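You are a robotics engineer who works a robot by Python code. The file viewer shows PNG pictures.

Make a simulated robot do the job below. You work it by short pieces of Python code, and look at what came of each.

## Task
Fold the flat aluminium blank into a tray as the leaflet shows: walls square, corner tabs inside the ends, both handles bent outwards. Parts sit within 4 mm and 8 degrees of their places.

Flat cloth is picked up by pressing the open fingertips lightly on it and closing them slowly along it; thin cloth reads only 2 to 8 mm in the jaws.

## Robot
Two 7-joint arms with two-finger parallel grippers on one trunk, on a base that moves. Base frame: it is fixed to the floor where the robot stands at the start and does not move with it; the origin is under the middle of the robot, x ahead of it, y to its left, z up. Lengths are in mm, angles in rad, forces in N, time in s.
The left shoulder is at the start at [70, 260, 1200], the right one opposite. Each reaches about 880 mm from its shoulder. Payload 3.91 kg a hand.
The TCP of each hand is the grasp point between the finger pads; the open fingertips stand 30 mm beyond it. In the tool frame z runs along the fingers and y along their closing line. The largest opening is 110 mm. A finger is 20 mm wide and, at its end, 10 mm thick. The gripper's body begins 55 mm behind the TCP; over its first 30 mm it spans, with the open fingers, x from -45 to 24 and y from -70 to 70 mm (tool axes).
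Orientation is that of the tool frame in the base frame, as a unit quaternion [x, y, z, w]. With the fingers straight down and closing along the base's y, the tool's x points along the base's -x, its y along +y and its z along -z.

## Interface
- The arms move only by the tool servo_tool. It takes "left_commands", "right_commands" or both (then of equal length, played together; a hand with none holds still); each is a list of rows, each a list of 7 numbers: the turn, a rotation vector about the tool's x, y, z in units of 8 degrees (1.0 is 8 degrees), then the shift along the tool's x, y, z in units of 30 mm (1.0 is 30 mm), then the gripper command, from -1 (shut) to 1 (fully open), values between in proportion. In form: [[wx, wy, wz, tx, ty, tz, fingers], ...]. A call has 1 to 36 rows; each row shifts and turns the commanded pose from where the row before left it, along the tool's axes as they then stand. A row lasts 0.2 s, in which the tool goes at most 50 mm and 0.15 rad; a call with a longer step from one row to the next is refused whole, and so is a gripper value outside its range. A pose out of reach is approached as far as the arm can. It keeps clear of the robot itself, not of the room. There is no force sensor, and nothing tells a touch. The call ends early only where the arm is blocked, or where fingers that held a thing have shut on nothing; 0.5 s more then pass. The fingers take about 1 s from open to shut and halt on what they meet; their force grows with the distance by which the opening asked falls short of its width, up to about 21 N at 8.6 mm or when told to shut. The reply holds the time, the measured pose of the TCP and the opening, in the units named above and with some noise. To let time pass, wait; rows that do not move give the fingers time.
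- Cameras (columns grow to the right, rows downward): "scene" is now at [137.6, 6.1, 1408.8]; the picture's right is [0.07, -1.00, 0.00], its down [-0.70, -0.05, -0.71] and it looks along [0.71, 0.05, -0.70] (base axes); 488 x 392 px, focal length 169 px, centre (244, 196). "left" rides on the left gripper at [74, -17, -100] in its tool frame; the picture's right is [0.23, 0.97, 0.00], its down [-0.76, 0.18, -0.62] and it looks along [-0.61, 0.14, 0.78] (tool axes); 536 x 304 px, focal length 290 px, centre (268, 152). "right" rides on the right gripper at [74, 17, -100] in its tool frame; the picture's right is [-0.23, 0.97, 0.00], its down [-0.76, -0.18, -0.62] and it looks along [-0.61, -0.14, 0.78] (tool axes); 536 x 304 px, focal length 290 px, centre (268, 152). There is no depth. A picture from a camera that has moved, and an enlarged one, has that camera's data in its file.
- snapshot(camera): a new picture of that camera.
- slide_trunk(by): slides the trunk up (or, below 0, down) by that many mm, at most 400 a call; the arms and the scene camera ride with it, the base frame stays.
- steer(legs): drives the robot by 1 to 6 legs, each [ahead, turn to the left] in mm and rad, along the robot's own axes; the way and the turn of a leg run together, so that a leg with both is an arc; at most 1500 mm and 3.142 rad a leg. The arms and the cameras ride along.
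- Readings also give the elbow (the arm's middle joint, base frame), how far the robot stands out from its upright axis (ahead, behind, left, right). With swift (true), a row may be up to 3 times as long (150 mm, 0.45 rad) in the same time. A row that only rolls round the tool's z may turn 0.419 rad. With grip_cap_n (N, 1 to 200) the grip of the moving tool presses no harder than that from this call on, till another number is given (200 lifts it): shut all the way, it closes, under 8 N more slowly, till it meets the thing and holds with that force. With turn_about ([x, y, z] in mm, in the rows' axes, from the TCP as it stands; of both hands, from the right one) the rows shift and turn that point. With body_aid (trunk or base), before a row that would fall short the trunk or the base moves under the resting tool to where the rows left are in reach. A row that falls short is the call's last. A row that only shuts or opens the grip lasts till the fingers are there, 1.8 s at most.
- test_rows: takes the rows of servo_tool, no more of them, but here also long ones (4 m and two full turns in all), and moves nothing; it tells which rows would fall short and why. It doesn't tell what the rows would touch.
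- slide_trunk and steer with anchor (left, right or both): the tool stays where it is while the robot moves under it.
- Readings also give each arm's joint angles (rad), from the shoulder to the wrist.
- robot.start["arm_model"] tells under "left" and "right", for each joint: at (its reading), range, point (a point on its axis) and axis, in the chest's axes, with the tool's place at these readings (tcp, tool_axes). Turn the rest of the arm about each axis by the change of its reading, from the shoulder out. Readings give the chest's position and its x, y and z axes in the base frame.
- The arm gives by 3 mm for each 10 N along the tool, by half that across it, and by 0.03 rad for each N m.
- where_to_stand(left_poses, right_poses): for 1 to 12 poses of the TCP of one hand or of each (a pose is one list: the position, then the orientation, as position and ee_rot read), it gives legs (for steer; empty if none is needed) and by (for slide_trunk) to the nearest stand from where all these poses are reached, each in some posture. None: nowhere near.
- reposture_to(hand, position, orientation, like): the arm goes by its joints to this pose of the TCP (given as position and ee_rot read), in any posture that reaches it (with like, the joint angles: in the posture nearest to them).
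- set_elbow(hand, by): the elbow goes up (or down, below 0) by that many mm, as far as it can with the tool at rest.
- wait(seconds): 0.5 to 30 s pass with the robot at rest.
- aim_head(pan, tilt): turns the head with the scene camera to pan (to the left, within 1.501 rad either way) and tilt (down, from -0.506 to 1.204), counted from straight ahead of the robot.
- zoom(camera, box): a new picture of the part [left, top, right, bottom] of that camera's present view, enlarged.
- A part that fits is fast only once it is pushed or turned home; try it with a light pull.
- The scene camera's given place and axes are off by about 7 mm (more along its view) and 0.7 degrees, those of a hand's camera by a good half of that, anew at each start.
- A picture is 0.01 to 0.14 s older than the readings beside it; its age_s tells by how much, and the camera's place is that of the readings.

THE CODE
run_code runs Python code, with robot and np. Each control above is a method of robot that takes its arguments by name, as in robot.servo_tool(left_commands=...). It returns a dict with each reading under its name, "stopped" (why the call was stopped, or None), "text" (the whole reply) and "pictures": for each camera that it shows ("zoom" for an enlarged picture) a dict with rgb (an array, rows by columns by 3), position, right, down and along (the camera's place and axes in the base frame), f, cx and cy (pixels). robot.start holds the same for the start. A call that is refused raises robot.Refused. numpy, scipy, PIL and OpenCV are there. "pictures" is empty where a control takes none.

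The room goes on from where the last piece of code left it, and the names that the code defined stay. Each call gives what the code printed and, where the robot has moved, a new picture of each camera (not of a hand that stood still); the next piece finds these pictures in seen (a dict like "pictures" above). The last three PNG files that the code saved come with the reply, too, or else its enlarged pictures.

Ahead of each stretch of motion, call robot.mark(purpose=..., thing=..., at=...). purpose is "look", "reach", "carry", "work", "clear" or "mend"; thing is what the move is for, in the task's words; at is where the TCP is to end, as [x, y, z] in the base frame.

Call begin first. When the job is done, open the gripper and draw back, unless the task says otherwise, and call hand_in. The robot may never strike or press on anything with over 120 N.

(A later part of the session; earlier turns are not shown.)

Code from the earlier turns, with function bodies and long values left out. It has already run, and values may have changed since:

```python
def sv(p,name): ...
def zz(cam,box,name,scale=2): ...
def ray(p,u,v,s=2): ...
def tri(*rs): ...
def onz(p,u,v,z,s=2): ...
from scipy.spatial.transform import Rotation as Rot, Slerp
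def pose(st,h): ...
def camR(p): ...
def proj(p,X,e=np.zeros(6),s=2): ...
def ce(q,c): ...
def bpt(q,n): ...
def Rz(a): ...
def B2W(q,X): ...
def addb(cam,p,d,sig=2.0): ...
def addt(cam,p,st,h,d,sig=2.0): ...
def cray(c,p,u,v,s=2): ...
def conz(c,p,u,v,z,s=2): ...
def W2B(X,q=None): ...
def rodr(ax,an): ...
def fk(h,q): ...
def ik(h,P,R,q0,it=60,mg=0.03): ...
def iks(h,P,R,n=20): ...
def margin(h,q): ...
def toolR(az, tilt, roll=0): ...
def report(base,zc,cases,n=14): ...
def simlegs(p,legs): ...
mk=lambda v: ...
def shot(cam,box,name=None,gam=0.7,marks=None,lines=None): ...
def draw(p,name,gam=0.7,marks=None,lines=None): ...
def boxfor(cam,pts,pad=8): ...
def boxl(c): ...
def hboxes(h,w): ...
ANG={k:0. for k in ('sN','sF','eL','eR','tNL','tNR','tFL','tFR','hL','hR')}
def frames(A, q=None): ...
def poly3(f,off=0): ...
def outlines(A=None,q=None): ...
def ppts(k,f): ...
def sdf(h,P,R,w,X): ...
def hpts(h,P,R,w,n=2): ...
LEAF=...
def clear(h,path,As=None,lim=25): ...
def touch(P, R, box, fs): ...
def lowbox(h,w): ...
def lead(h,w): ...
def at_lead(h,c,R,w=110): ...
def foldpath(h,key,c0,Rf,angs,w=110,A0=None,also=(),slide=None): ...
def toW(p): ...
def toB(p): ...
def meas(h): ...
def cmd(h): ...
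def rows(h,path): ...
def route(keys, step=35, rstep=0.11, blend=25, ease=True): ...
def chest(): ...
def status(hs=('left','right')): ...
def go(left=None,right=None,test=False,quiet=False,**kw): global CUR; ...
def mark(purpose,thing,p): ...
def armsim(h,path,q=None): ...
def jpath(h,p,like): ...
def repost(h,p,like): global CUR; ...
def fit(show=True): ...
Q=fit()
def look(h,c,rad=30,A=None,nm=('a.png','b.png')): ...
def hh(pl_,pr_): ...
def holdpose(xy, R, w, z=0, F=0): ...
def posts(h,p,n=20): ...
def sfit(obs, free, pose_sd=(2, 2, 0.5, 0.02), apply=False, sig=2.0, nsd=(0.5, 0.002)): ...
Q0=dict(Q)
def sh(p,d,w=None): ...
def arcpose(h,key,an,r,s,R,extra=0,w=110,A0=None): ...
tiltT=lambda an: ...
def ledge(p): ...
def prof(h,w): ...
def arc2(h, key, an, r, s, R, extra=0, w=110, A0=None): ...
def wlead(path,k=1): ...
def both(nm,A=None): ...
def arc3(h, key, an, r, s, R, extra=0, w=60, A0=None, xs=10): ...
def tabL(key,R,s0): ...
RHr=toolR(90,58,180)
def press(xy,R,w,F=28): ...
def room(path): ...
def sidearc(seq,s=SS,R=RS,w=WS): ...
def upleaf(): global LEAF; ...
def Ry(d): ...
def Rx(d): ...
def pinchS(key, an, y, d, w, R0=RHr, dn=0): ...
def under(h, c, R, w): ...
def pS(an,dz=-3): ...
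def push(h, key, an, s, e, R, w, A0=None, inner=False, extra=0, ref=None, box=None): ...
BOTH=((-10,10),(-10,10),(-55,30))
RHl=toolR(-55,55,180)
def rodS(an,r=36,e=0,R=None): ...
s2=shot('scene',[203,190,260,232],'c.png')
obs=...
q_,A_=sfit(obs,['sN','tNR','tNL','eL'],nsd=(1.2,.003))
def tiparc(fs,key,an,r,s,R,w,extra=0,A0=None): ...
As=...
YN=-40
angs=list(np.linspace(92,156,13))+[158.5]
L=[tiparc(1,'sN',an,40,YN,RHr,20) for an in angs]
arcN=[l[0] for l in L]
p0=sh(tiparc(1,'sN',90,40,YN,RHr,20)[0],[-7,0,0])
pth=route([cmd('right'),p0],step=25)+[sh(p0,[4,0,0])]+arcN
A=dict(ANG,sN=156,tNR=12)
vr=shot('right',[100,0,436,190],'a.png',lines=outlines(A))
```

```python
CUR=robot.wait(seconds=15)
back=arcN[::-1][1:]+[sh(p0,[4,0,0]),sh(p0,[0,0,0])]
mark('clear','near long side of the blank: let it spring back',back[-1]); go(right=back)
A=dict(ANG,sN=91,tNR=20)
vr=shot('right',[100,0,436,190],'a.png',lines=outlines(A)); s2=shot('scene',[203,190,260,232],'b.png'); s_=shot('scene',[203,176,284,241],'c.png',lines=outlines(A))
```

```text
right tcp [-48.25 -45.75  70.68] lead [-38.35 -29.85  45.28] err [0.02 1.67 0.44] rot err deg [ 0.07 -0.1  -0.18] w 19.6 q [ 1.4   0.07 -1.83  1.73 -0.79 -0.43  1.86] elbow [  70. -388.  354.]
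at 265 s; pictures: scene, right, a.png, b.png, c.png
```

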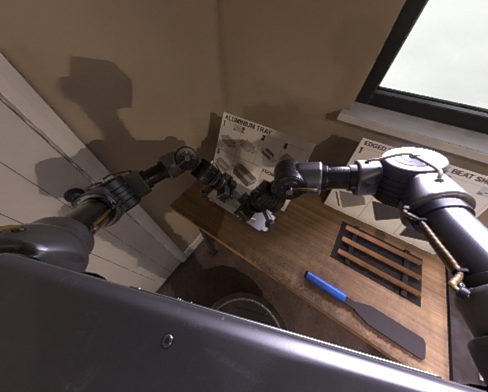

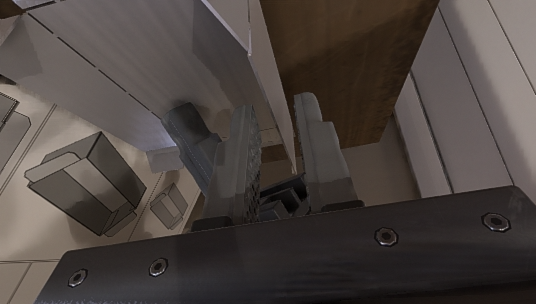

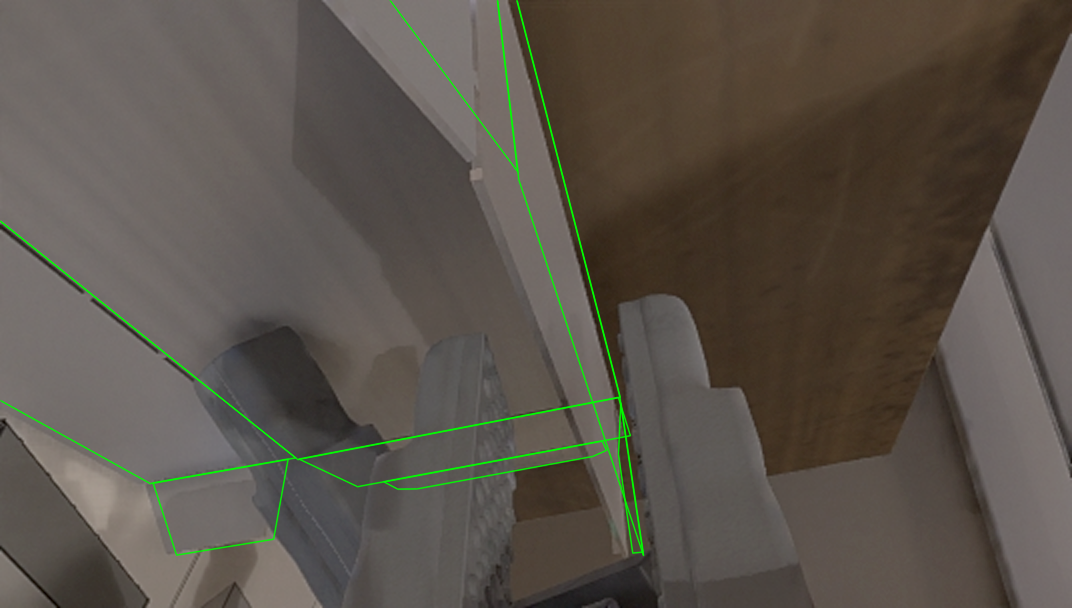

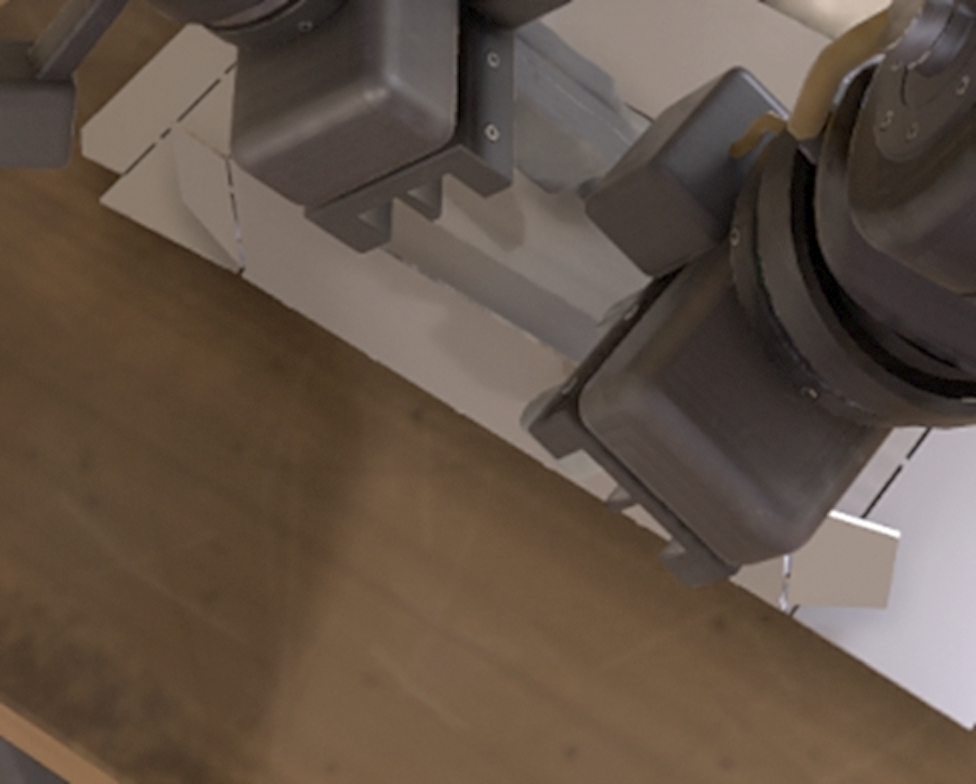

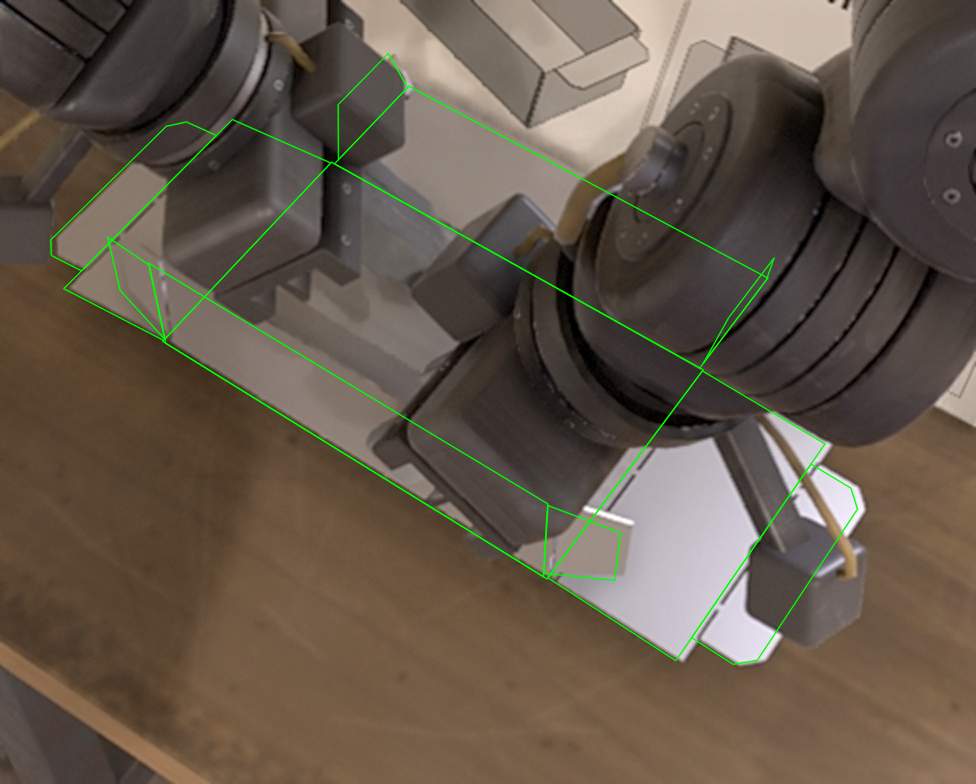

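```python
ANG['sN']=96
obs=[(s2,'sN',2,(228,157)),(s2,'fl',3,(241,275)),(s2,'eL',3,(102,203)),(s2,'tNL',2,(174,124)),(s2,'sN',(0,1),(560,470)),(s2,'tNR',2,(899,534)),(s2,'tNR',3,(887,607)),(s2,'eR',3,(970,728)),(s2,'fl',0,(789,614)),
(vr,'sN',3,(477,175)),(vr,'sN',2,(626,556)),(vr,'sN',(0,1),(560,190)),(vr,'fl',(1,2),(86,293))]
q_,A_=sfit(obs,['sN','tNR','tNL','eL','eR'],nsd=(1.2,.003))
```

```text
shift [ 1.19 -1.1  -0.12] yaw deg -0.01 {'sN': '94.4±0.4', 'tNR': '24.5±1.4', 'tNL': '11.4±1.5', 'eL': '-9.7±1.0', 'eR': '-2.6±1.7'} res [ 0.9  0.2  0.3  0.5 -0.1  0.  -0.9 -1.4  1.   0.3 -0.1 -0.1  0.1  0.6  0.2 -0.6 -0.5  0.2  0.1  0.5 -0.5 -0.4 -0.3]
at 265 s; pictures: none, as the robot has not moved
```

```python
Q.update(q_);Q['cz']=Q0['cz']-.3;upleaf();ANG.update(A_)
AsF=[dict(ANG,sF=a,tFL=10,tFR=10) for a in (0,90,120,140,150,160)]
for az,tl,xy in ((-55,55,(-12,10)),(-55,65,(-16,10)),(-55,72,(-18,10)),(-65,60,(-16,10)),(-65,68,(-18,10)),(-45,72,(-18,10))):
    R=toolR(az,tl,180); p=holdpose(xy,R,0)
    print(az,tl,xy,clear('left',[p]*len(AsF),AsF)); room(route([cmd('left'),p]))
```

```text
-55 55 (-12, 10) fl 0.5(tp@0), sF 0.9(tp@5), sN 2.3(fm@0), tNL 24.2(rail@0)
max Y elbow,wrist [233.49 160.34] knob centre dist 145 last q [ 0.79  0.63 -0.93  1.7  -1.2  -0.26  0.92] [-318.  233.  219.]
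-55 65 (-16, 10) fl 0.5(tm@0), sF 4.0(tp@5), sN 4.8(fm@0)
max Y elbow,wrist [221.9  154.89] knob centre dist 167 last q [ 0.9   0.56 -1.01  1.69 -1.36 -0.36  1.07] [-281.  222.  234.]
-55 72 (-18, 10) fl 0.5(tp@0), sF 5.3(tp@5), sN 6.8(fm@0)
max Y elbow,wrist [219.39 153.48] knob centre dist 170 last q [ 0.97  0.5  -1.07  1.66 -1.47 -0.4   1.17] [-253.  209.  246.]
-65 60 (-16, 10) fl 0.6(tp@0), sN 4.6(fm@0), sF 5.6(tp@5)
max Y elbow,wrist [227.46 159.26] knob centre dist 166 last q [ 0.89  0.59 -1.    1.62 -1.32 -0.21  0.82] [-288.  227.  235.]
-65 68 (-18, 10) fl 0.5(tp@0), sN 6.2(fm@0), sF 7.1(tp@5)
max Y elbow,wrist [219.98 156.14] knob centre dist 169 last q [ 0.96  0.53 -1.06  1.62 -1.42 -0.3   0.93] [-262.  216.  245.]
-45 72 (-18, 10) fl 0.8(tp@0), sF 4.3(tp@5), sN 6.4(fm@0)
max Y elbow,wrist [219.43 152.61] knob centre dist 169 last q [ 0.95  0.5  -1.06  1.7  -1.47 -0.47  1.37] [-257.  209.  241.]
at 265 s; pictures: none, as the robot has not moved
```

```python
A_l=np.c_[np.ones(len(LEAF)),LEAF[:,1],LEAF[:,2]]; print(np.linalg.lstsq(A_l,LEAF[:,0],rcond=None)[0],LEAF.min(0),LEAF.max(0))
```

```text
[111.37  -0.02   0.57] [  92.07 -172.38  -25.7 ] [241.39 250.26 224.3 ]
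at 265 s; pictures: none, as the robot has not moved
```

```python
RL2=toolR(-65,65,180)
c=cmd('right'); HR=(-5,-30)
pr=press(HR,RHr,0,F=30)
pR=route([c,sh(c,[2,0,17]),sh(c,[24,4,17],0),sh(pr[0],[0,0,22]),pr[0]],step=30,blend=8)+pr[1:]
print(clear('right',pR[:-3]),hh([meas('left')],pR))
U=[push('left','tFL',an,18,17,RL2,0,inner=True,ref=[10,0,30],box=BOTH) for an in np.linspace(81,-33,13)]
uL=[u[0] for u in U]; AsU=[u[1] for u in U]
print(np.array([u[2] for u in U]).round(1).tolist())
print(np.array([u[0]+u[1]@[10,0,30] for u in uL]).round(1).tolist())
print(clear('left',uL,AsU))
c=cmd('left'); up=holdpose((21,15),RHl,0,z=8)
pL=[holdpose((21,15),RHl,0,z=-3)]+route([holdpose((21,15),RHl,0,z=-3),sh(up,[0,0,4]),sh(uL[0],[0,-8,0]),uL[0]],step=30,blend=8)
print(c[0],pL[0][0],clear('left',pL[1:]),hh(pL+uL,[pr[1]])); room(pL+uL)
go(left=pL+uL,test=True)
```

```text
fl 0.4(tp@6), sN 8.0(tp@1), tNR 17.2(rail@6) (np.float64(20.8), 'L:fm', 'R:tm', 4)
[[25.8, 24.1], [25.9, 24.1], [27.1, 19.1], [27.1, 19.7], [27.1, 20.2], [27.1, 20.6], [27.1, 20.9], [27.1, 21.1], [27.1, 21.2], [8.9, 12.8], [8.9, 12.9], [8.9, 13.2], [14.5, 0.0]]
[[69.1, 79.5, 17.0], [69.1, 83.7, 16.9], [69.0, 87.3, 16.2], [69.0, 90.3, 15.0], [69.0, 93.2, 13.2], [69.0, 95.6, 10.8], [68.9, 97.6, 8.0], [68.9, 99.1, 4.8], [68.8, 99.8, 1.4], [68.8, 100.0, -1.2], [68.7, 99.9, -3.3], [68.7, 99.5, -5.4], [68.7, 99.5, -6.5]]
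tFL 0.5(tp@8), sF 0.6(tm@12), eL 8.4(tm@12), fl 12.6(tm@12), table 20.5(@12), leaf 22.1(tp@12)
[16.58 21.4  19.75] [15.83 22.39 27.31] tFL 0.5(tp@5), fl 8.1(tp@0), sF 14.7(tp@2), sN 20.8(rail@0), eL 22.0(tm@5) (np.float64(19.2), 'L:tm', 'R:tm', 0)
max Y elbow,wrist [224.11 210.88] knob centre dist 167 last q [ 1.12  0.43 -1.13  0.96 -1.33 -0.07  0.43] [-213.  199.  288.]
20 rows: every row is in reach
at 265 s; pictures: scene
```

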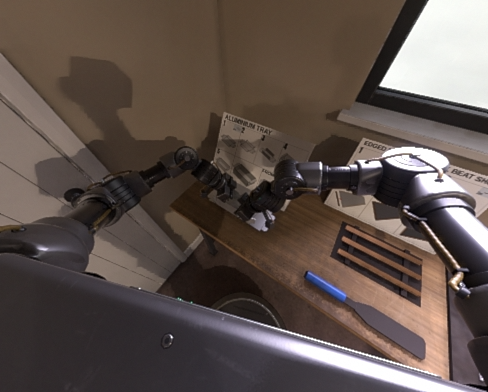

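```python
an_=np.linspace(81,-33,13)
U=[push('left','tFL',an,17,np.interp(an,[-33,-5,20],[21.5,20.5,17]),RL2,0,inner=True,ref=[10,0,30],box=BOTH,extra=np.interp(an,[-33,20,81],[3,1,0])) for an in an_]
uL=[u[0] for u in U]; AsU=[u[1] for u in U]
print(np.array([u[0]+u[1]@[10,0,30] for u in uL]).round(1).tolist())
mark('reach','floor of the blank: hold it down',pr[1]); go(right=wlead(pR))
mark('work','far-left corner tab: open it for the side overbend',uL[-1]); go(left=pL+uL[1:])
A=dict(ANG,tFL=-30,sF=-6)
vl=shot('left',[100,0,436,190],'a.png',lines=outlines(A)); vr=shot('right',[60,40,260,154],'b.png',lines=outlines(A)); s_=shot('scene',[203,176,284,241],'c.png',lines=outlines(A))
```

```text
[[68.1, 79.5, 17.0], [68.1, 83.9, 16.8], [68.0, 87.5, 16.0], [68.0, 90.7, 14.7], [68.0, 93.6, 12.7], [67.9, 96.1, 10.2], [67.9, 98.0, 7.2], [67.8, 100.1, 3.9], [67.8, 102.1, 0.0], [67.7, 103.3, -3.3], [67.7, 103.0, -6.4], [67.6, 102.2, -9.5], [67.6, 101.9, -11.1]]
right tcp [ -5.47 -35.61  30.08] lead [ -5.27 -19.54   4.76] err [-0.47 -0.08  7.56] rot err deg [ 0.41 -0.06 -0.25] w 0.2 q [ 1.33  0.07 -1.86  1.52 -0.68 -0.33  1.67] elbow [  64. -390.  332.]
left tcp [ 65.02 104.1   23.58] lead [70.51 92.59 -3.57] err [-1.05 -1.06  3.28] rot err deg [-0.12 -0.12 -0.04] w 0.2 q [ 1.19  0.47 -1.33  1.02 -1.21  0.06  0.53] elbow [-210.  210.  302.]
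at 272 s; pictures: scene, right, left, a.png, b.png, c.png
```

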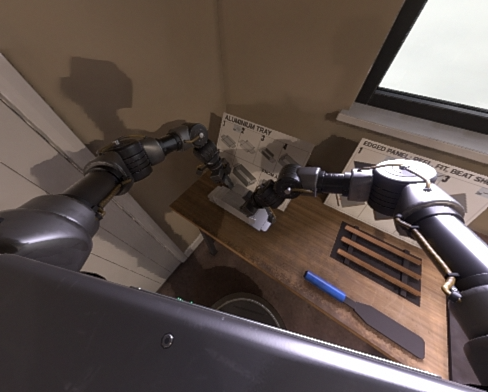

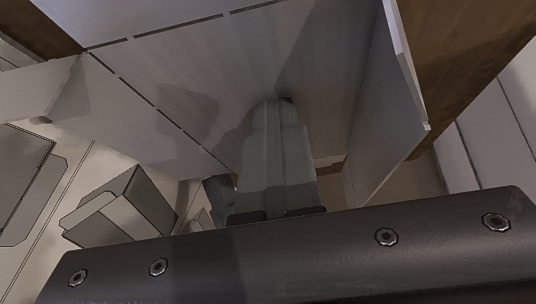

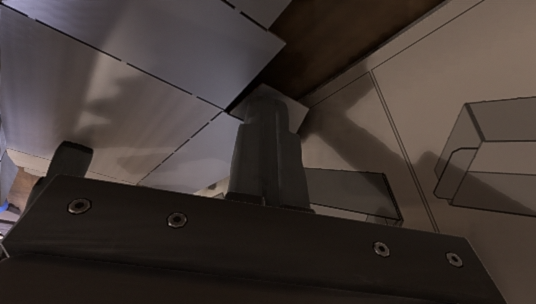

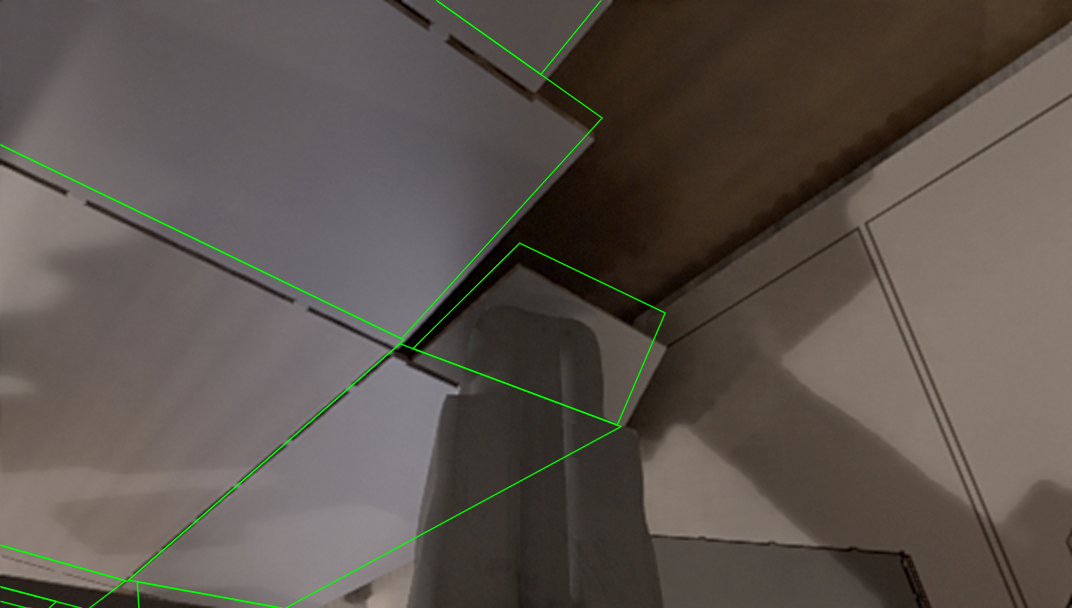

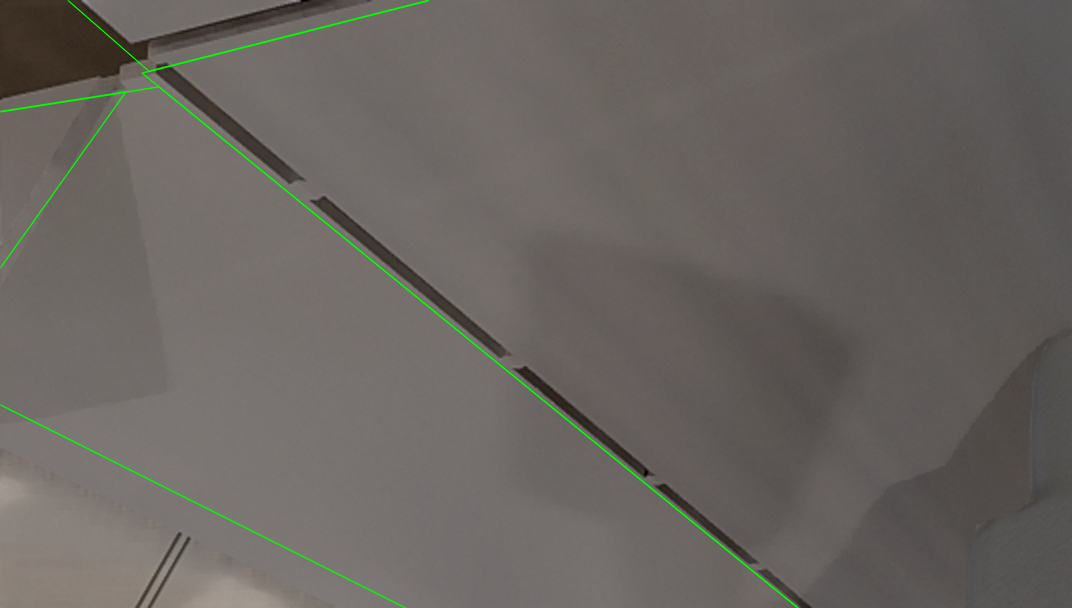

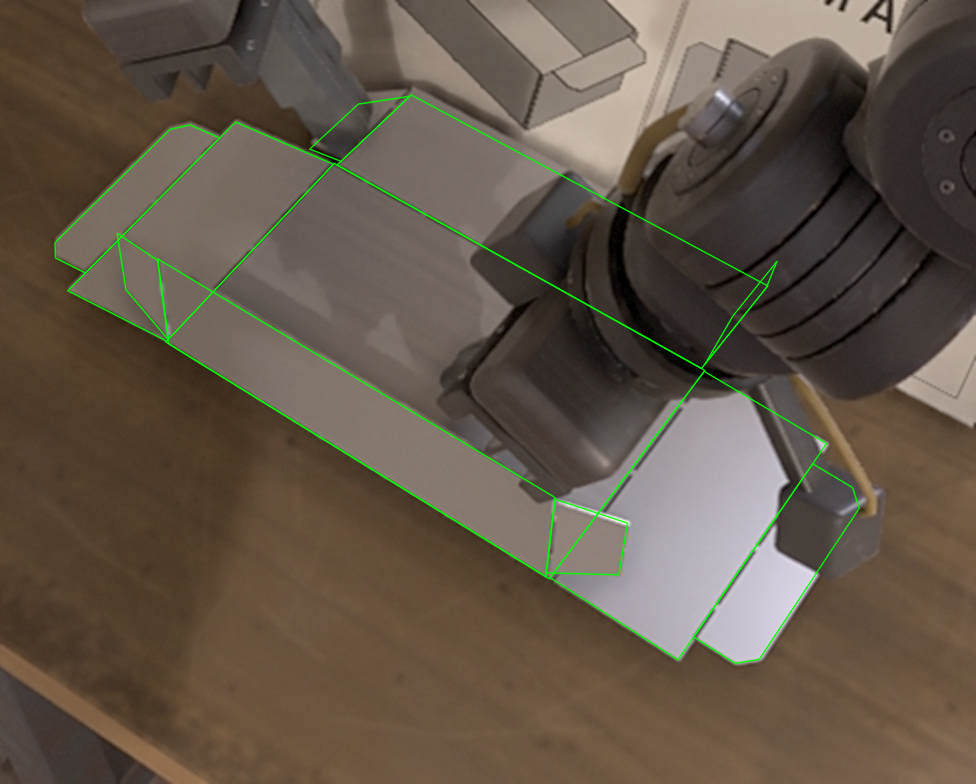

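```python
HL=(-18,12)
pl=press(HL,RL2,0,F=40)
c=cmd('left')
pL=route([c,sh(c,[0,0,22]),sh(c,[-14,-12,38]),sh(pl[0],[8,6,14]),pl[0]],step=32,blend=10)+pl[1:]
A=dict(ANG,tFL=15)
print(clear('left',pL[2:-3],[A]*30),hh(pL[:-3],[meas('right')])); room(pL)
CUR=robot.wait(seconds=5)
mark('reach','floor of the blank: hold it down',pl[1]); go(left=pL)
ANG['tFL']=12
vr=shot('right',[100,0,436,190],'b.png',lines=outlines(ANG)); vl=shot('left',[200,0,536,190],'a.png',lines=outlines(ANG)); s_=shot('scene',[203,176,284,241],'c.png',lines=outlines(ANG))
```

```text
fl 0.2(tp@6), sN 4.8(fm@6), tFL 24.3(tp@0) (np.float64(3.9), 'L:tm', 'R:tp', 7)
max Y elbow,wrist [237.74 202.92] knob centre dist 188 last q [ 1.02  0.59 -1.25  1.62 -1.21 -0.2   0.91] [-268.  233.  267.]
left tcp [-21.92  14.95  31.28] lead [-16.25   3.48   4.14] err [-3.3   1.61 11.27] rot err deg [-0.05 -0.41  0.12] w 0.2 q [ 1.07  0.61 -1.31  1.66 -1.18 -0.17  0.95] elbow [-262.  240.  281.]
at 279 s; pictures: scene, left, b.png, a.png, c.png
```

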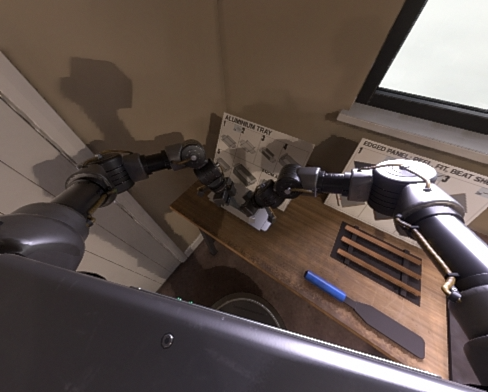

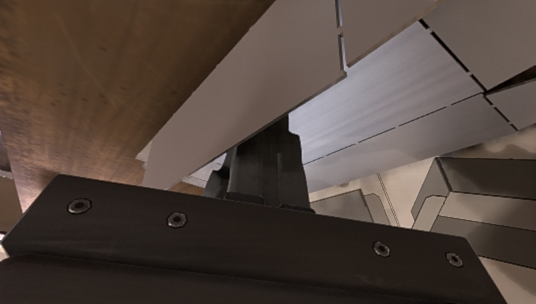

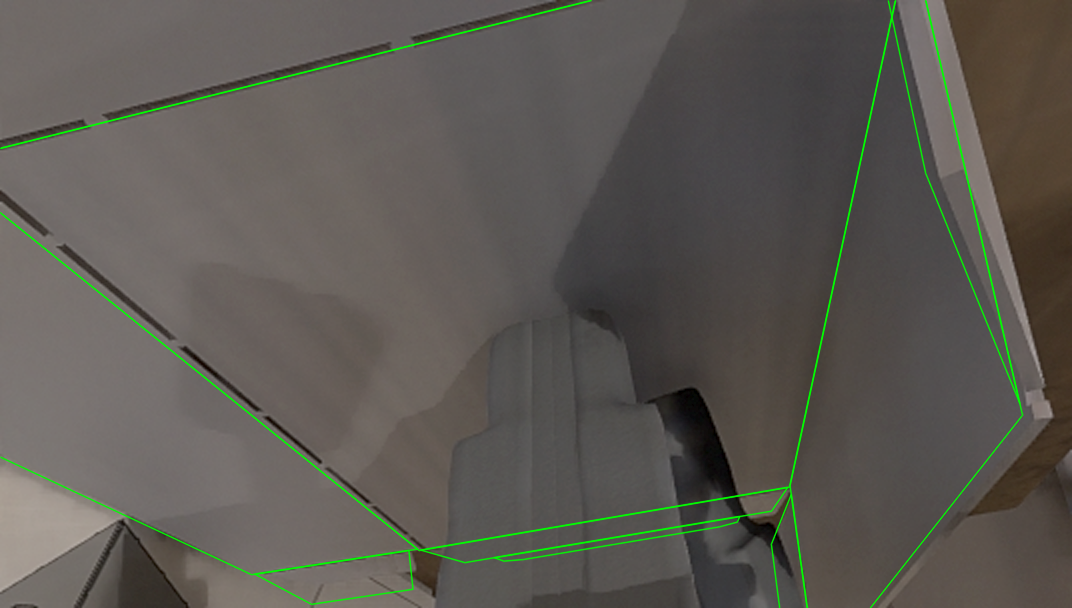

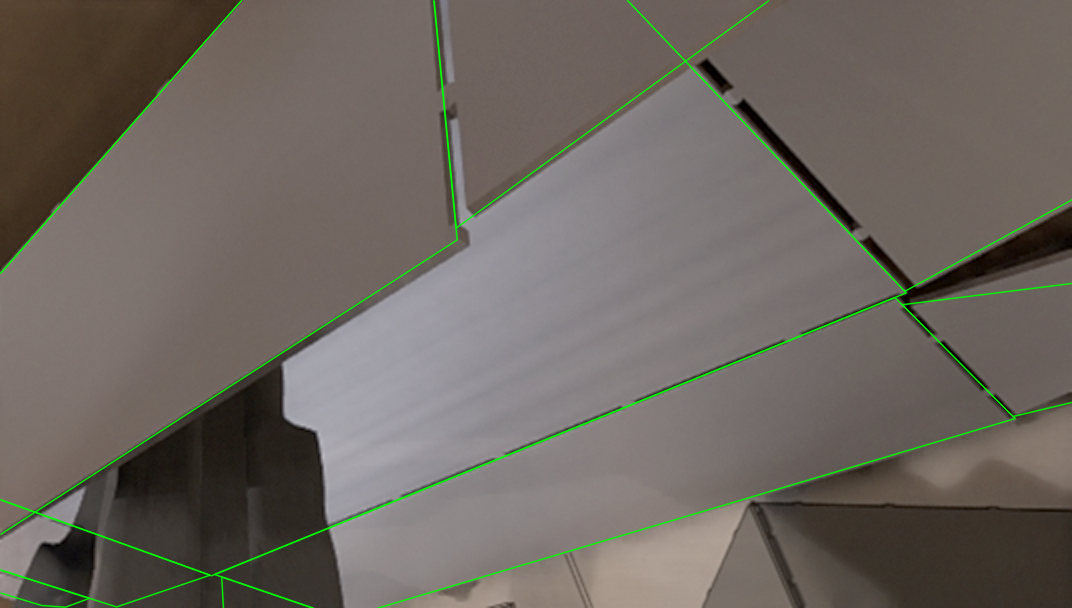

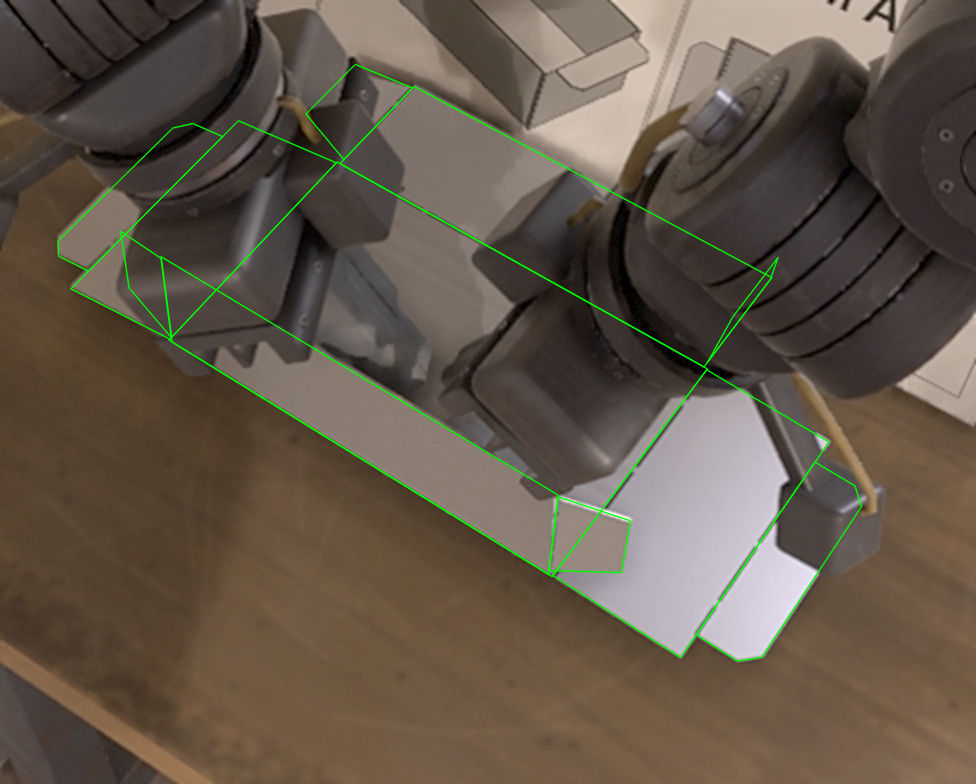

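```python
print('block centre in B',W2B([Q0['cx'],Q0['cy'],Q0['cz']]),np.degrees(Q0['yaw']-Q['yaw']))
ANG['tFL']=6; ANG['sF']=-1.5
RU=toolR(90,55,-90); WS=60
an_=np.linspace(81,-30,12)
U=[push('right','tFR',an,16,np.interp(an,[-33,20],[20,17]),RU,WS,inner=True,ref=[0,-WS/2-8,30],extra=np.interp(an,[-33,20,81],[3,1,0])) for an in an_]
uR=[u[0] for u in U]; AsU=[u[1] for u in U]
print(np.array([u[2] for u in U]).round(1).tolist())
print(np.array([u[0]+u[1]@[0,-WS/2-8,30] for u in uR]).round(1).tolist())
print(clear('right',uR,AsU))
r0=holdpose(HR,RHr,0,z=-2)
pR=[r0]+route([r0,sh(r0,[4,-4,12]),sh(uR[0],[0,9,0]),uR[0]],step=30,rstep=.135,blend=8)
pl2=press((20,16),RL2,0,F=40); l0=holdpose(HL,RL2,0,z=-2)
pL=[l0]+route([l0,sh(l0,[3,7,12]),sh(pl2[0],[-4,3,7]),pl2[0]],step=25,blend=6)+pl2[1:]
pR2=[cmd('right')]*3+pR
print(len(pL),len(pR2),clear('right',pR[1:]),clear('left',pL[1:-3]),hh(pL,pR2+uR)); room(pL)
go(right=pR+uR,test=True)
```

```text
block centre in B [5.2  0.82 0.3 ] 1.1054832691209984
[[9.3, 24.1], [9.3, 24.1], [9.3, 24.1], [7.3, 17.0], [7.4, 17.3], [7.5, 17.7], [7.6, 18.1], [7.8, 18.9], [8.1, 19.7], [8.3, 20.5], [8.5, 21.3], [8.7, 21.9]]
[[67.2, -79.4, 16.9], [67.2, -84.2, 16.6], [67.2, -88.6, 15.4], [67.1, -92.1, 13.6], [67.1, -94.6, 11.6], [67.0, -96.7, 9.2], [66.9, -98.4, 6.3], [66.9, -100.1, 3.0], [66.8, -101.1, -0.7], [66.7, -101.3, -4.7], [66.6, -100.6, -8.7], [66.5, -99.1, -12.6]]
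tFR -2.1(tm@11), eR 6.2(tm@11), sF 11.5(tm@10), fl 11.8(tm@10), table 13.3(@11), hR 22.8(fm@11)
9 22 tFR 0.4(tm@17), fl 7.3(tm@0), sF 14.0(tm@10), eR 18.0(tm@17), sN 24.1(rail@0) fl 0.2(tp@4), sN 8.5(fm@0), sF 16.4(tp@4) (np.float64(5.6), 'L:tm', 'R:tp', 0)
max Y elbow,wrist [241.75 132.79] knob centre dist 192 last q [ 1.1   0.51 -1.33  1.45 -1.17 -0.12  0.85] [-239.  218.  283.]
31 rows: every row is in reach
at 279 s; pictures: scene
```

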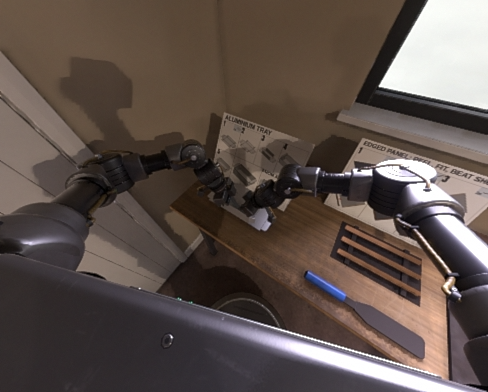

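```python
def mixR(R0,R1,t): return R0@Rot.from_rotvec(Rot.from_matrix(R0.T@R1).as_rotvec()*t).as_matrix()
pR=[r0]+route([r0,(r0[0]+[4,-4,13],mixR(RHr,RU,.08),0),sh(uR[0],[0,8,0])],step=30,rstep=.14,blend=8,ease=False)+[uR[0]]
pR2=[cmd('right')]*3+pR+uR[1:]
print(len(pR2),clear('right',pR[1:]),hh(pL,pR2))
mark('work','far-right corner tab: open it for the side overbend',uR[-1]); go(left=pL,right=pR2)
A=dict(ANG,tFR=-28,sF=-3)
vr=shot('right',[100,0,436,190],'a.png',lines=outlines(A)); s_=shot('scene',[203,176,284,241],'c.png',lines=outlines(A))
```

```text
28 tFR 0.4(tm@12), fl 10.4(tm@0), sF 14.4(tm@8), eR 18.0(tm@12) (np.float64(5.6), 'L:tm', 'R:tp', 0)
left tcp [17.94 19.3  30.48] lead [23.58  7.71  3.39] err [-1.43  1.97 10.47] rot err deg [-0.29 -0.43 -0.07] w 0.2 q [ 1.11  0.53 -1.31  1.49 -1.19 -0.12  0.87] elbow [-237.  225.  282.]
right tcp [ 66.38 -84.77  35.98] lead [ 66.42 -91.9   -5.62] err [-0.07  0.42  2.21] rot err deg [-0.01 -0.07 -0.11] w 59.4 q [ 1.05  0.26 -1.32  1.47 -0.95 -0.39  2.8 ] elbow [  56. -472.  252.]
at 285 s; pictures: scene, right, left, a.png, c.png
```

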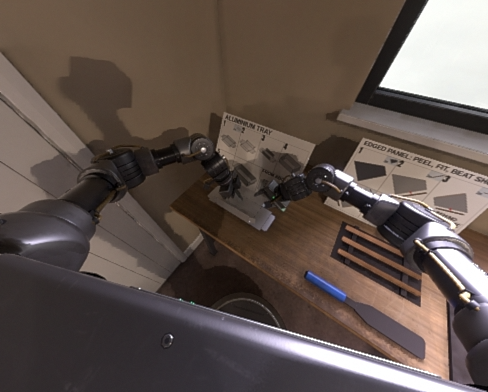

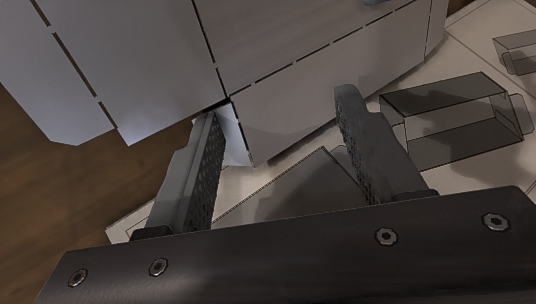

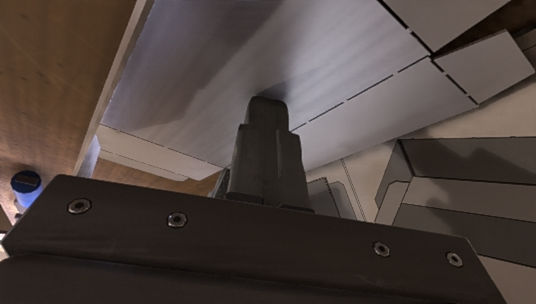

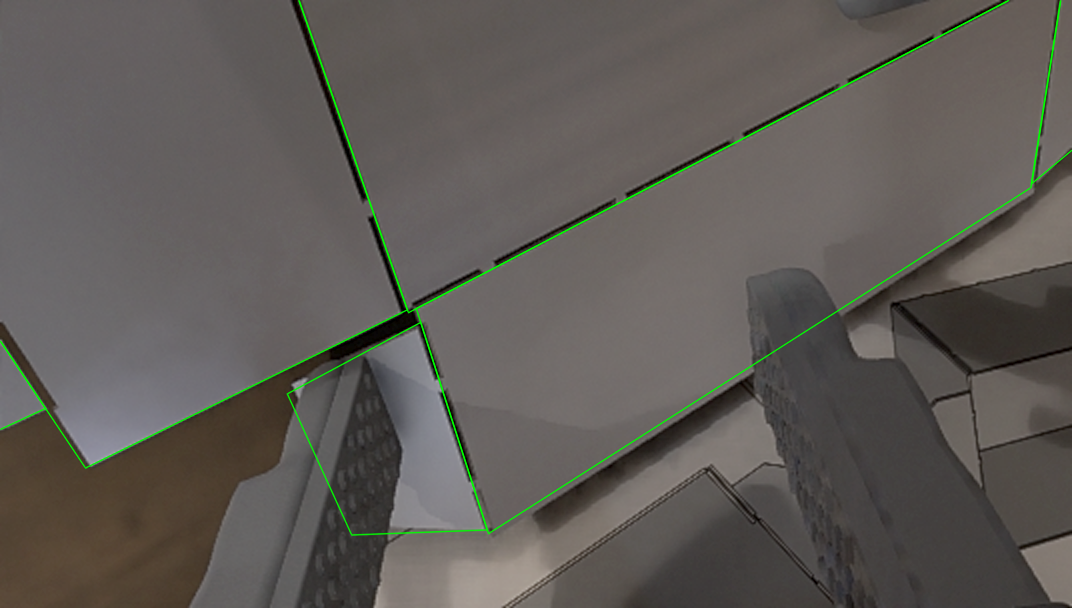

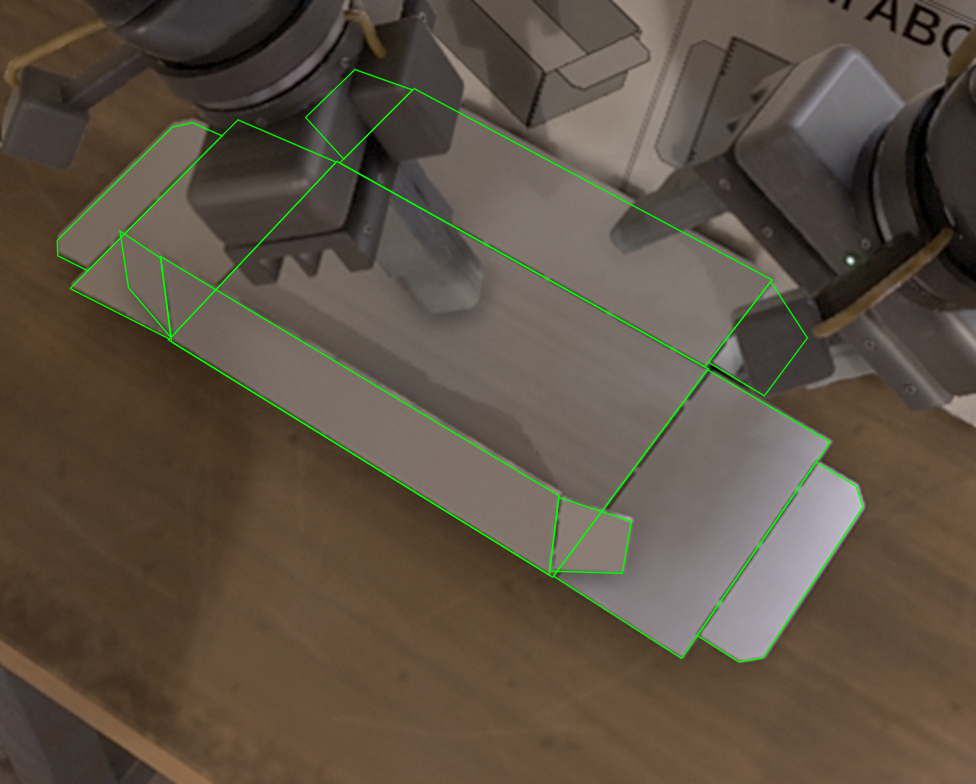

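```python
ANG['tFR']=8
def RfF(a): return toolR(np.interp(a,[0,50],[80,90]),np.interp(a,[0,30,95],[22,26,58]),np.interp(a,[0,75,95],[-98,-172,-180]))
def wF(a): return np.interp(a,[0,40,95],[60,50,24])
def foldw(h,key,c0,Rf,wf,angs,A0,also=()):
    A=dict(A0); out=[];As=[];cs=[]
    for i,an in enumerate(angs):
        R=Rf(an); w=wf(an)
        if i==0: A[key]=an; Lp=np.array(c0,float)
        else:
            f0=frames(A)[key]; loc=np.array(f0[1:4])@(x-f0[0]); A=dict(A); A[key]=an; f1_=frames(A)[key]; Lp=f1_[0]+loc@np.array(f1_[1:4])-R@xt
        P=Lp-R@lead(h,w); F=frames(A); g,x,n=touch(P,R,lowbox(h,w),[F[k] for k in (key,)+tuple(also)]); P=P-g*n; x=x-g*n
        xt=R.T@(x-P)-lead(h,w); out.append((P,R,w)); As.append(A); cs.append(np.r_[np.array(F[key][1:3])@(x-F[key][0]),xt,np.degrees(np.arcsin(-R[:,2]@F[key][3]))])
    return out,As,np.array(cs)
angs=np.linspace(-2,95,17)
fF,AsF,cs=foldw('right','sF',(83,-72,-4),RfF,wF,angs,dict(ANG,tFR=26),also=('tFR',))
for a,c_,p in zip(angs,cs,fF): print(round(a),c_.round(0),(p[0]+p[1]@lead('right',p[2])).round(1),clear('right',[p],[dict(ANG,sF=a,tFR=26)],lim=16))
print(hh([meas('left')],fF))
print(max(np.degrees(np.linalg.norm(Rot.from_matrix(a[1].T@b[1]).as_rotvec())) for a,b in zip(fF[:-1],fF[1:])))
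```

```text
-2 [-83.  40. -10.   0. -11.  22.] [ 82.9 -72.   -7.7] sF 0.5(tm@0), tFR 0.6(tm@0), table 8.8(@0), hR 8.9(rail@0), leaf 9.3(tm@0), eR 14.0(fm@0)
4 [-83.  40. -10.   0. -11.  23.] [ 82.8 -72.5  -4.2] sF 0.5(tm@0), tFR 0.6(tm@0), leaf 10.9(tm@0), table 11.8(@0), hR 13.1(rail@0)
10 [-83.  40. -10.   0. -11.  24.] [ 82.3 -73.2  -1. ] sF 0.5(tm@0), tFR 0.6(tm@0), leaf 12.7(tm@0), table 14.4(@0)
16 [-83.  40. -10.  -0. -11.  25.] [ 81.4 -73.9   2.1] sF 0.5(tm@0), tFR 0.6(tm@0), leaf 14.9(tm@0)
22 [-83.  40. -10.   0. -11.  25.] [ 80.3 -74.6   5.2] sF 0.5(tm@0), tFR 0.6(tm@0)
28 [-83.  40. -10.  -0. -11.  25.] [ 78.9 -75.3   8.2] sF 0.5(tm@0), tFR 0.6(tm@0)
34 [-83.  40. -10.   0. -11.  25.] [ 77.2 -76.3  10.8] sF 0.5(tm@0), tFR 0.6(tm@0)
40 [-83.  40. -10.   0. -11.  24.] [ 75.2 -77.5  13.3] sF 0.5(tm@0), tFR 0.6(tm@0)
46 [-83.  40. -10.  -0. -11.  23.] [ 73.  -78.6  15.6] sF 0.5(tm@0), tFR 0.5(tm@0)
53 [-83.  40. -10.   0. -11.  22.] [ 70.6 -79.7  17.7] sF 0.5(tm@0), tFR 0.6(tm@0)
59 [-83.  40. -10.  -0. -11.  20.] [ 68.  -80.7  19.6] sF 0.5(tm@0), tFR 0.7(tm@0)
65 [-83.  40. -10.  -0. -11.  17.] [ 65.3 -81.7  21.3] sF 0.5(tm@0), tFR 0.7(tm@0)
71 [-83.  40. -10.   0. -11.  14.] [ 62.3 -82.7  22.7] sF 0.5(tm@0), tFR 0.6(tm@0)
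77 [-83.  40. -10.  -0. -11.  10.] [ 59.1 -83.5  23.8] sF 0.5(tm@0), tFR 0.6(tm@0)
83 [-83.  40. -10.  -0. -11.   6.] [ 55.4 -84.3  24.7] sF 0.5(tm@0), tFR 0.5(tm@0)
89 [-83.  27.  -3.  -0.   0.   1.] [ 51.7 -85.1  25.1] tFR 0.5(tm@0), sF 0.5(tm@0)
95 [-83.  27.  -3.  -0.   0.  -4.] [ 48.9 -85.2  25.1] tFR 0.5(tm@0), sF 0.6(tm@0)
(np.float64(62.9), 'L:tm', 'R:tp', 6)
7.346540439852667
at 285 s; pictures: none, as the robot has not moved
```

```python
fF,AsF,cs=foldw('right','sF',(83.5,-67,-4),RfF,wF,angs,dict(ANG,tFR=26),also=('tFR',))
fF=[sh(p,[0,np.interp(a,[45,95],[0,8]),0]) for p,a in zip(fF,angs)]
R0_=RfF(-2)
keys=[cmd('right'),at_lead('right',(68,-101,-3),mixR(RU,R0_,.2),60),at_lead('right',(73,-113,-3),mixR(RU,R0_,.55),60),at_lead('right',(77,-105,-5),mixR(RU,R0_,.9),60),sh(fF[0],[0,0,-2])]
pin=route(keys,step=14,rstep=.1,blend=5)
for p in pin: print((p[0]+p[1]@lead('right',60)).round(1),clear('right',[p],lim=12))
go(right=pin+fF,test=True)
```

```text
[ 66.9 -95.3  -6.5] tFR -4.0(tm@0), eR 6.5(tm@0)
[ 67.6 -99.   -4.2] tFR -1.9(tm@0), eR 7.1(tm@0)
[  68.9 -103.2   -3.1] tFR 0.9(tm@0), eR 8.2(tm@0)
[  70.7 -107.6   -3.2] tFR 4.3(tm@0), eR 9.7(tm@0)
[  72.7 -111.9   -3.1] tFR 7.1(tm@0), eR 11.3(tm@0)
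[  74.4 -110.    -3.9] tFR 6.3(tm@0)
[  76.1 -106.8   -4.7] tFR 5.3(tm@0)
[  77.8 -100.1   -5.9] tFR 3.5(tm@0), table 10.9(@0)
[ 79.6 -89.4  -7.8] tFR 1.0(tm@0), table 8.9(@0), sF 9.1(tm@0)
[ 81.1 -80.1  -9.4] tFR -0.8(fm@0), sF 5.4(tm@0), table 7.2(@0), leaf 10.3(tm@0)
[ 82.4 -72.5 -10.8] tFR -2.0(fm@0), sF 3.8(tm@0), table 5.8(@0), hR 8.2(rail@0), leaf 8.2(tm@0)
[ 83.3 -67.  -11.7] tFR -2.9(fm@0), sF 2.7(tm@0), table 4.8(@0), leaf 6.9(tm@0), hR 7.2(rail@0)
29 rows: every row is in reach
at 285 s; pictures: scene
```

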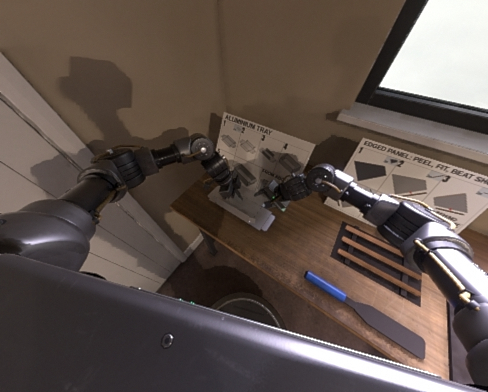

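```python
keys[-1]=sh(fF[0],[0,0,-1]); pin=route(keys,step=14,rstep=.1,blend=5)
CUR=robot.wait(seconds=4)
mark('reach','far long side of the blank: finger under it',pin[-1]); go(right=pin)
A=dict(ANG,tFR=18)
vr=shot('right',[100,0,436,190],'a.png',lines=outlines(A)); s_=shot('scene',[213,176,294,241],'c.png',lines=outlines(A))
```

```text
right tcp [ 77.11 -85.25  27.18] lead [ 84.18 -69.89 -12.  ] err [ 0.82 -2.54 -0.87] rot err deg [-0.31 -0.06  0.02] w 60.7 q [ 0.7   0.41 -1.25  1.55 -0.19 -0.22  2.25] elbow [  -8. -553.  163.]
at 292 s; pictures: scene, right, a.png, c.png
```

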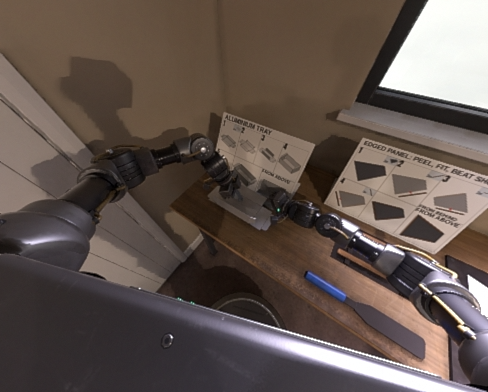

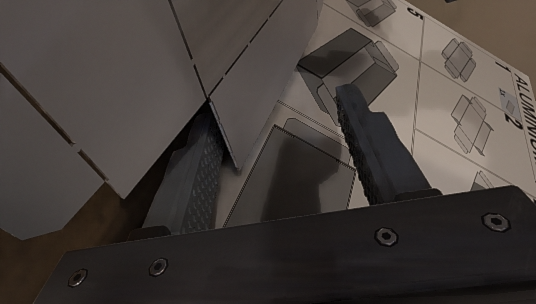

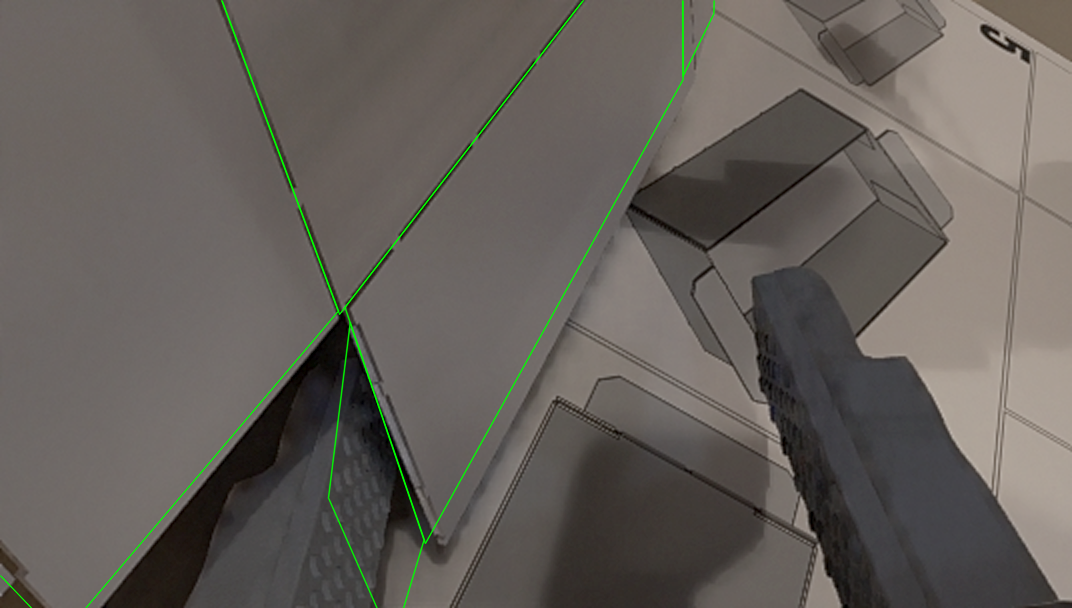

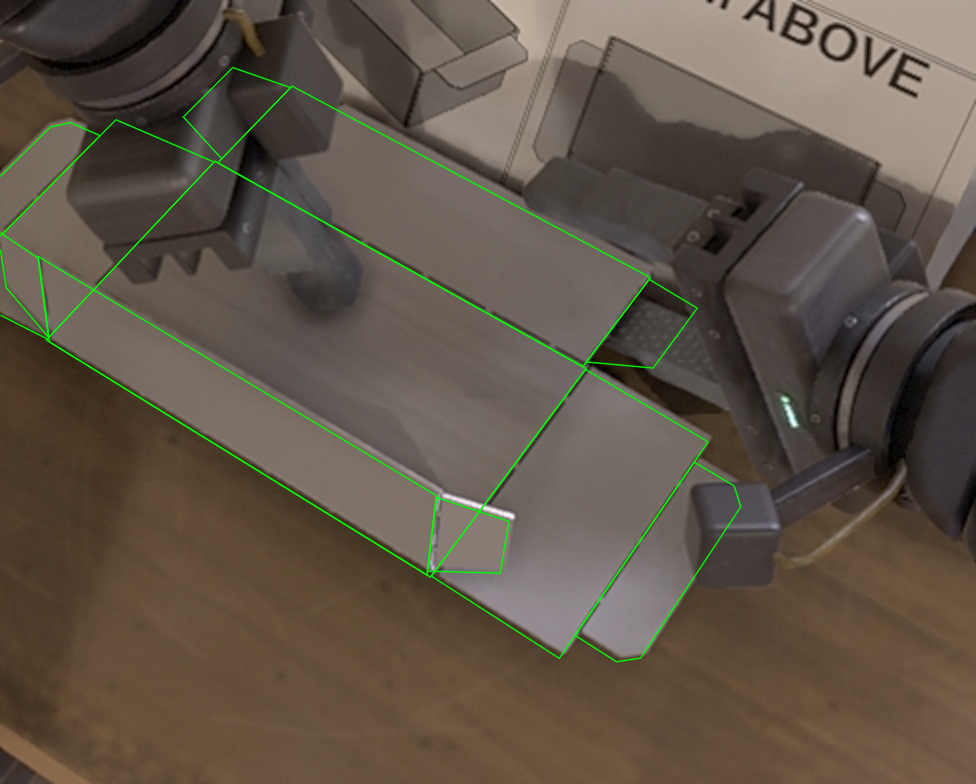

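```python
A=dict(ANG,tFR=-135,sF=0)
vr=shot('right',[170,80,290,190],'a.png',gam=.5); vr2=shot('right',[170,80,290,190],'b.png',gam=.5,lines=outlines(A)); vl=shot('left',[380,0,536,130],'c.png',gam=.6,lines=outlines(A))
print(CUR['text'][:900])
```

```text
t: 292.1
left_position: [716.9, 27.5, 883.1]
left_ee_rot: [0.57, 0.792, -0.125, 0.179]
left_gripper_width: 0.2
left_joint angles: [1.114, 0.529, -1.314, 1.487, -1.187, -0.122, 0.871]
left_elbow: [485.8, 261.6, 1133.4]
right_position: [762.6, -82.4, 878.5]
right_ee_rot: [0.061, 0.828, 0.544, 0.119]
right_gripper_width: 60.7
right_joint angles: [0.703, 0.412, -1.255, 1.555, -0.19, -0.223, 2.251]
right_elbow: [624.9, -537.7, 1014.1]
right joints allow a turn about the tool's z of: [1.396, -5.934]
trunk travel left (down, up): [-791.0, 149.0]
robot x, y, heading: [226.1, -247.4, 0.26]
stands out: [600.0, 284.0, 503.0, 462.0]
chest position: [223.0, -248.6, 1279.9]
chest axes: [[0.9665, 0.2568, 0.0024], [-0.2568, 0.9665, 0.0005], [-0.0022, -0.0011, 1.0]]
head pan, tilt: [0.222, 0.949]
at 292 s; pictures: a.png, b.png, c.png
```

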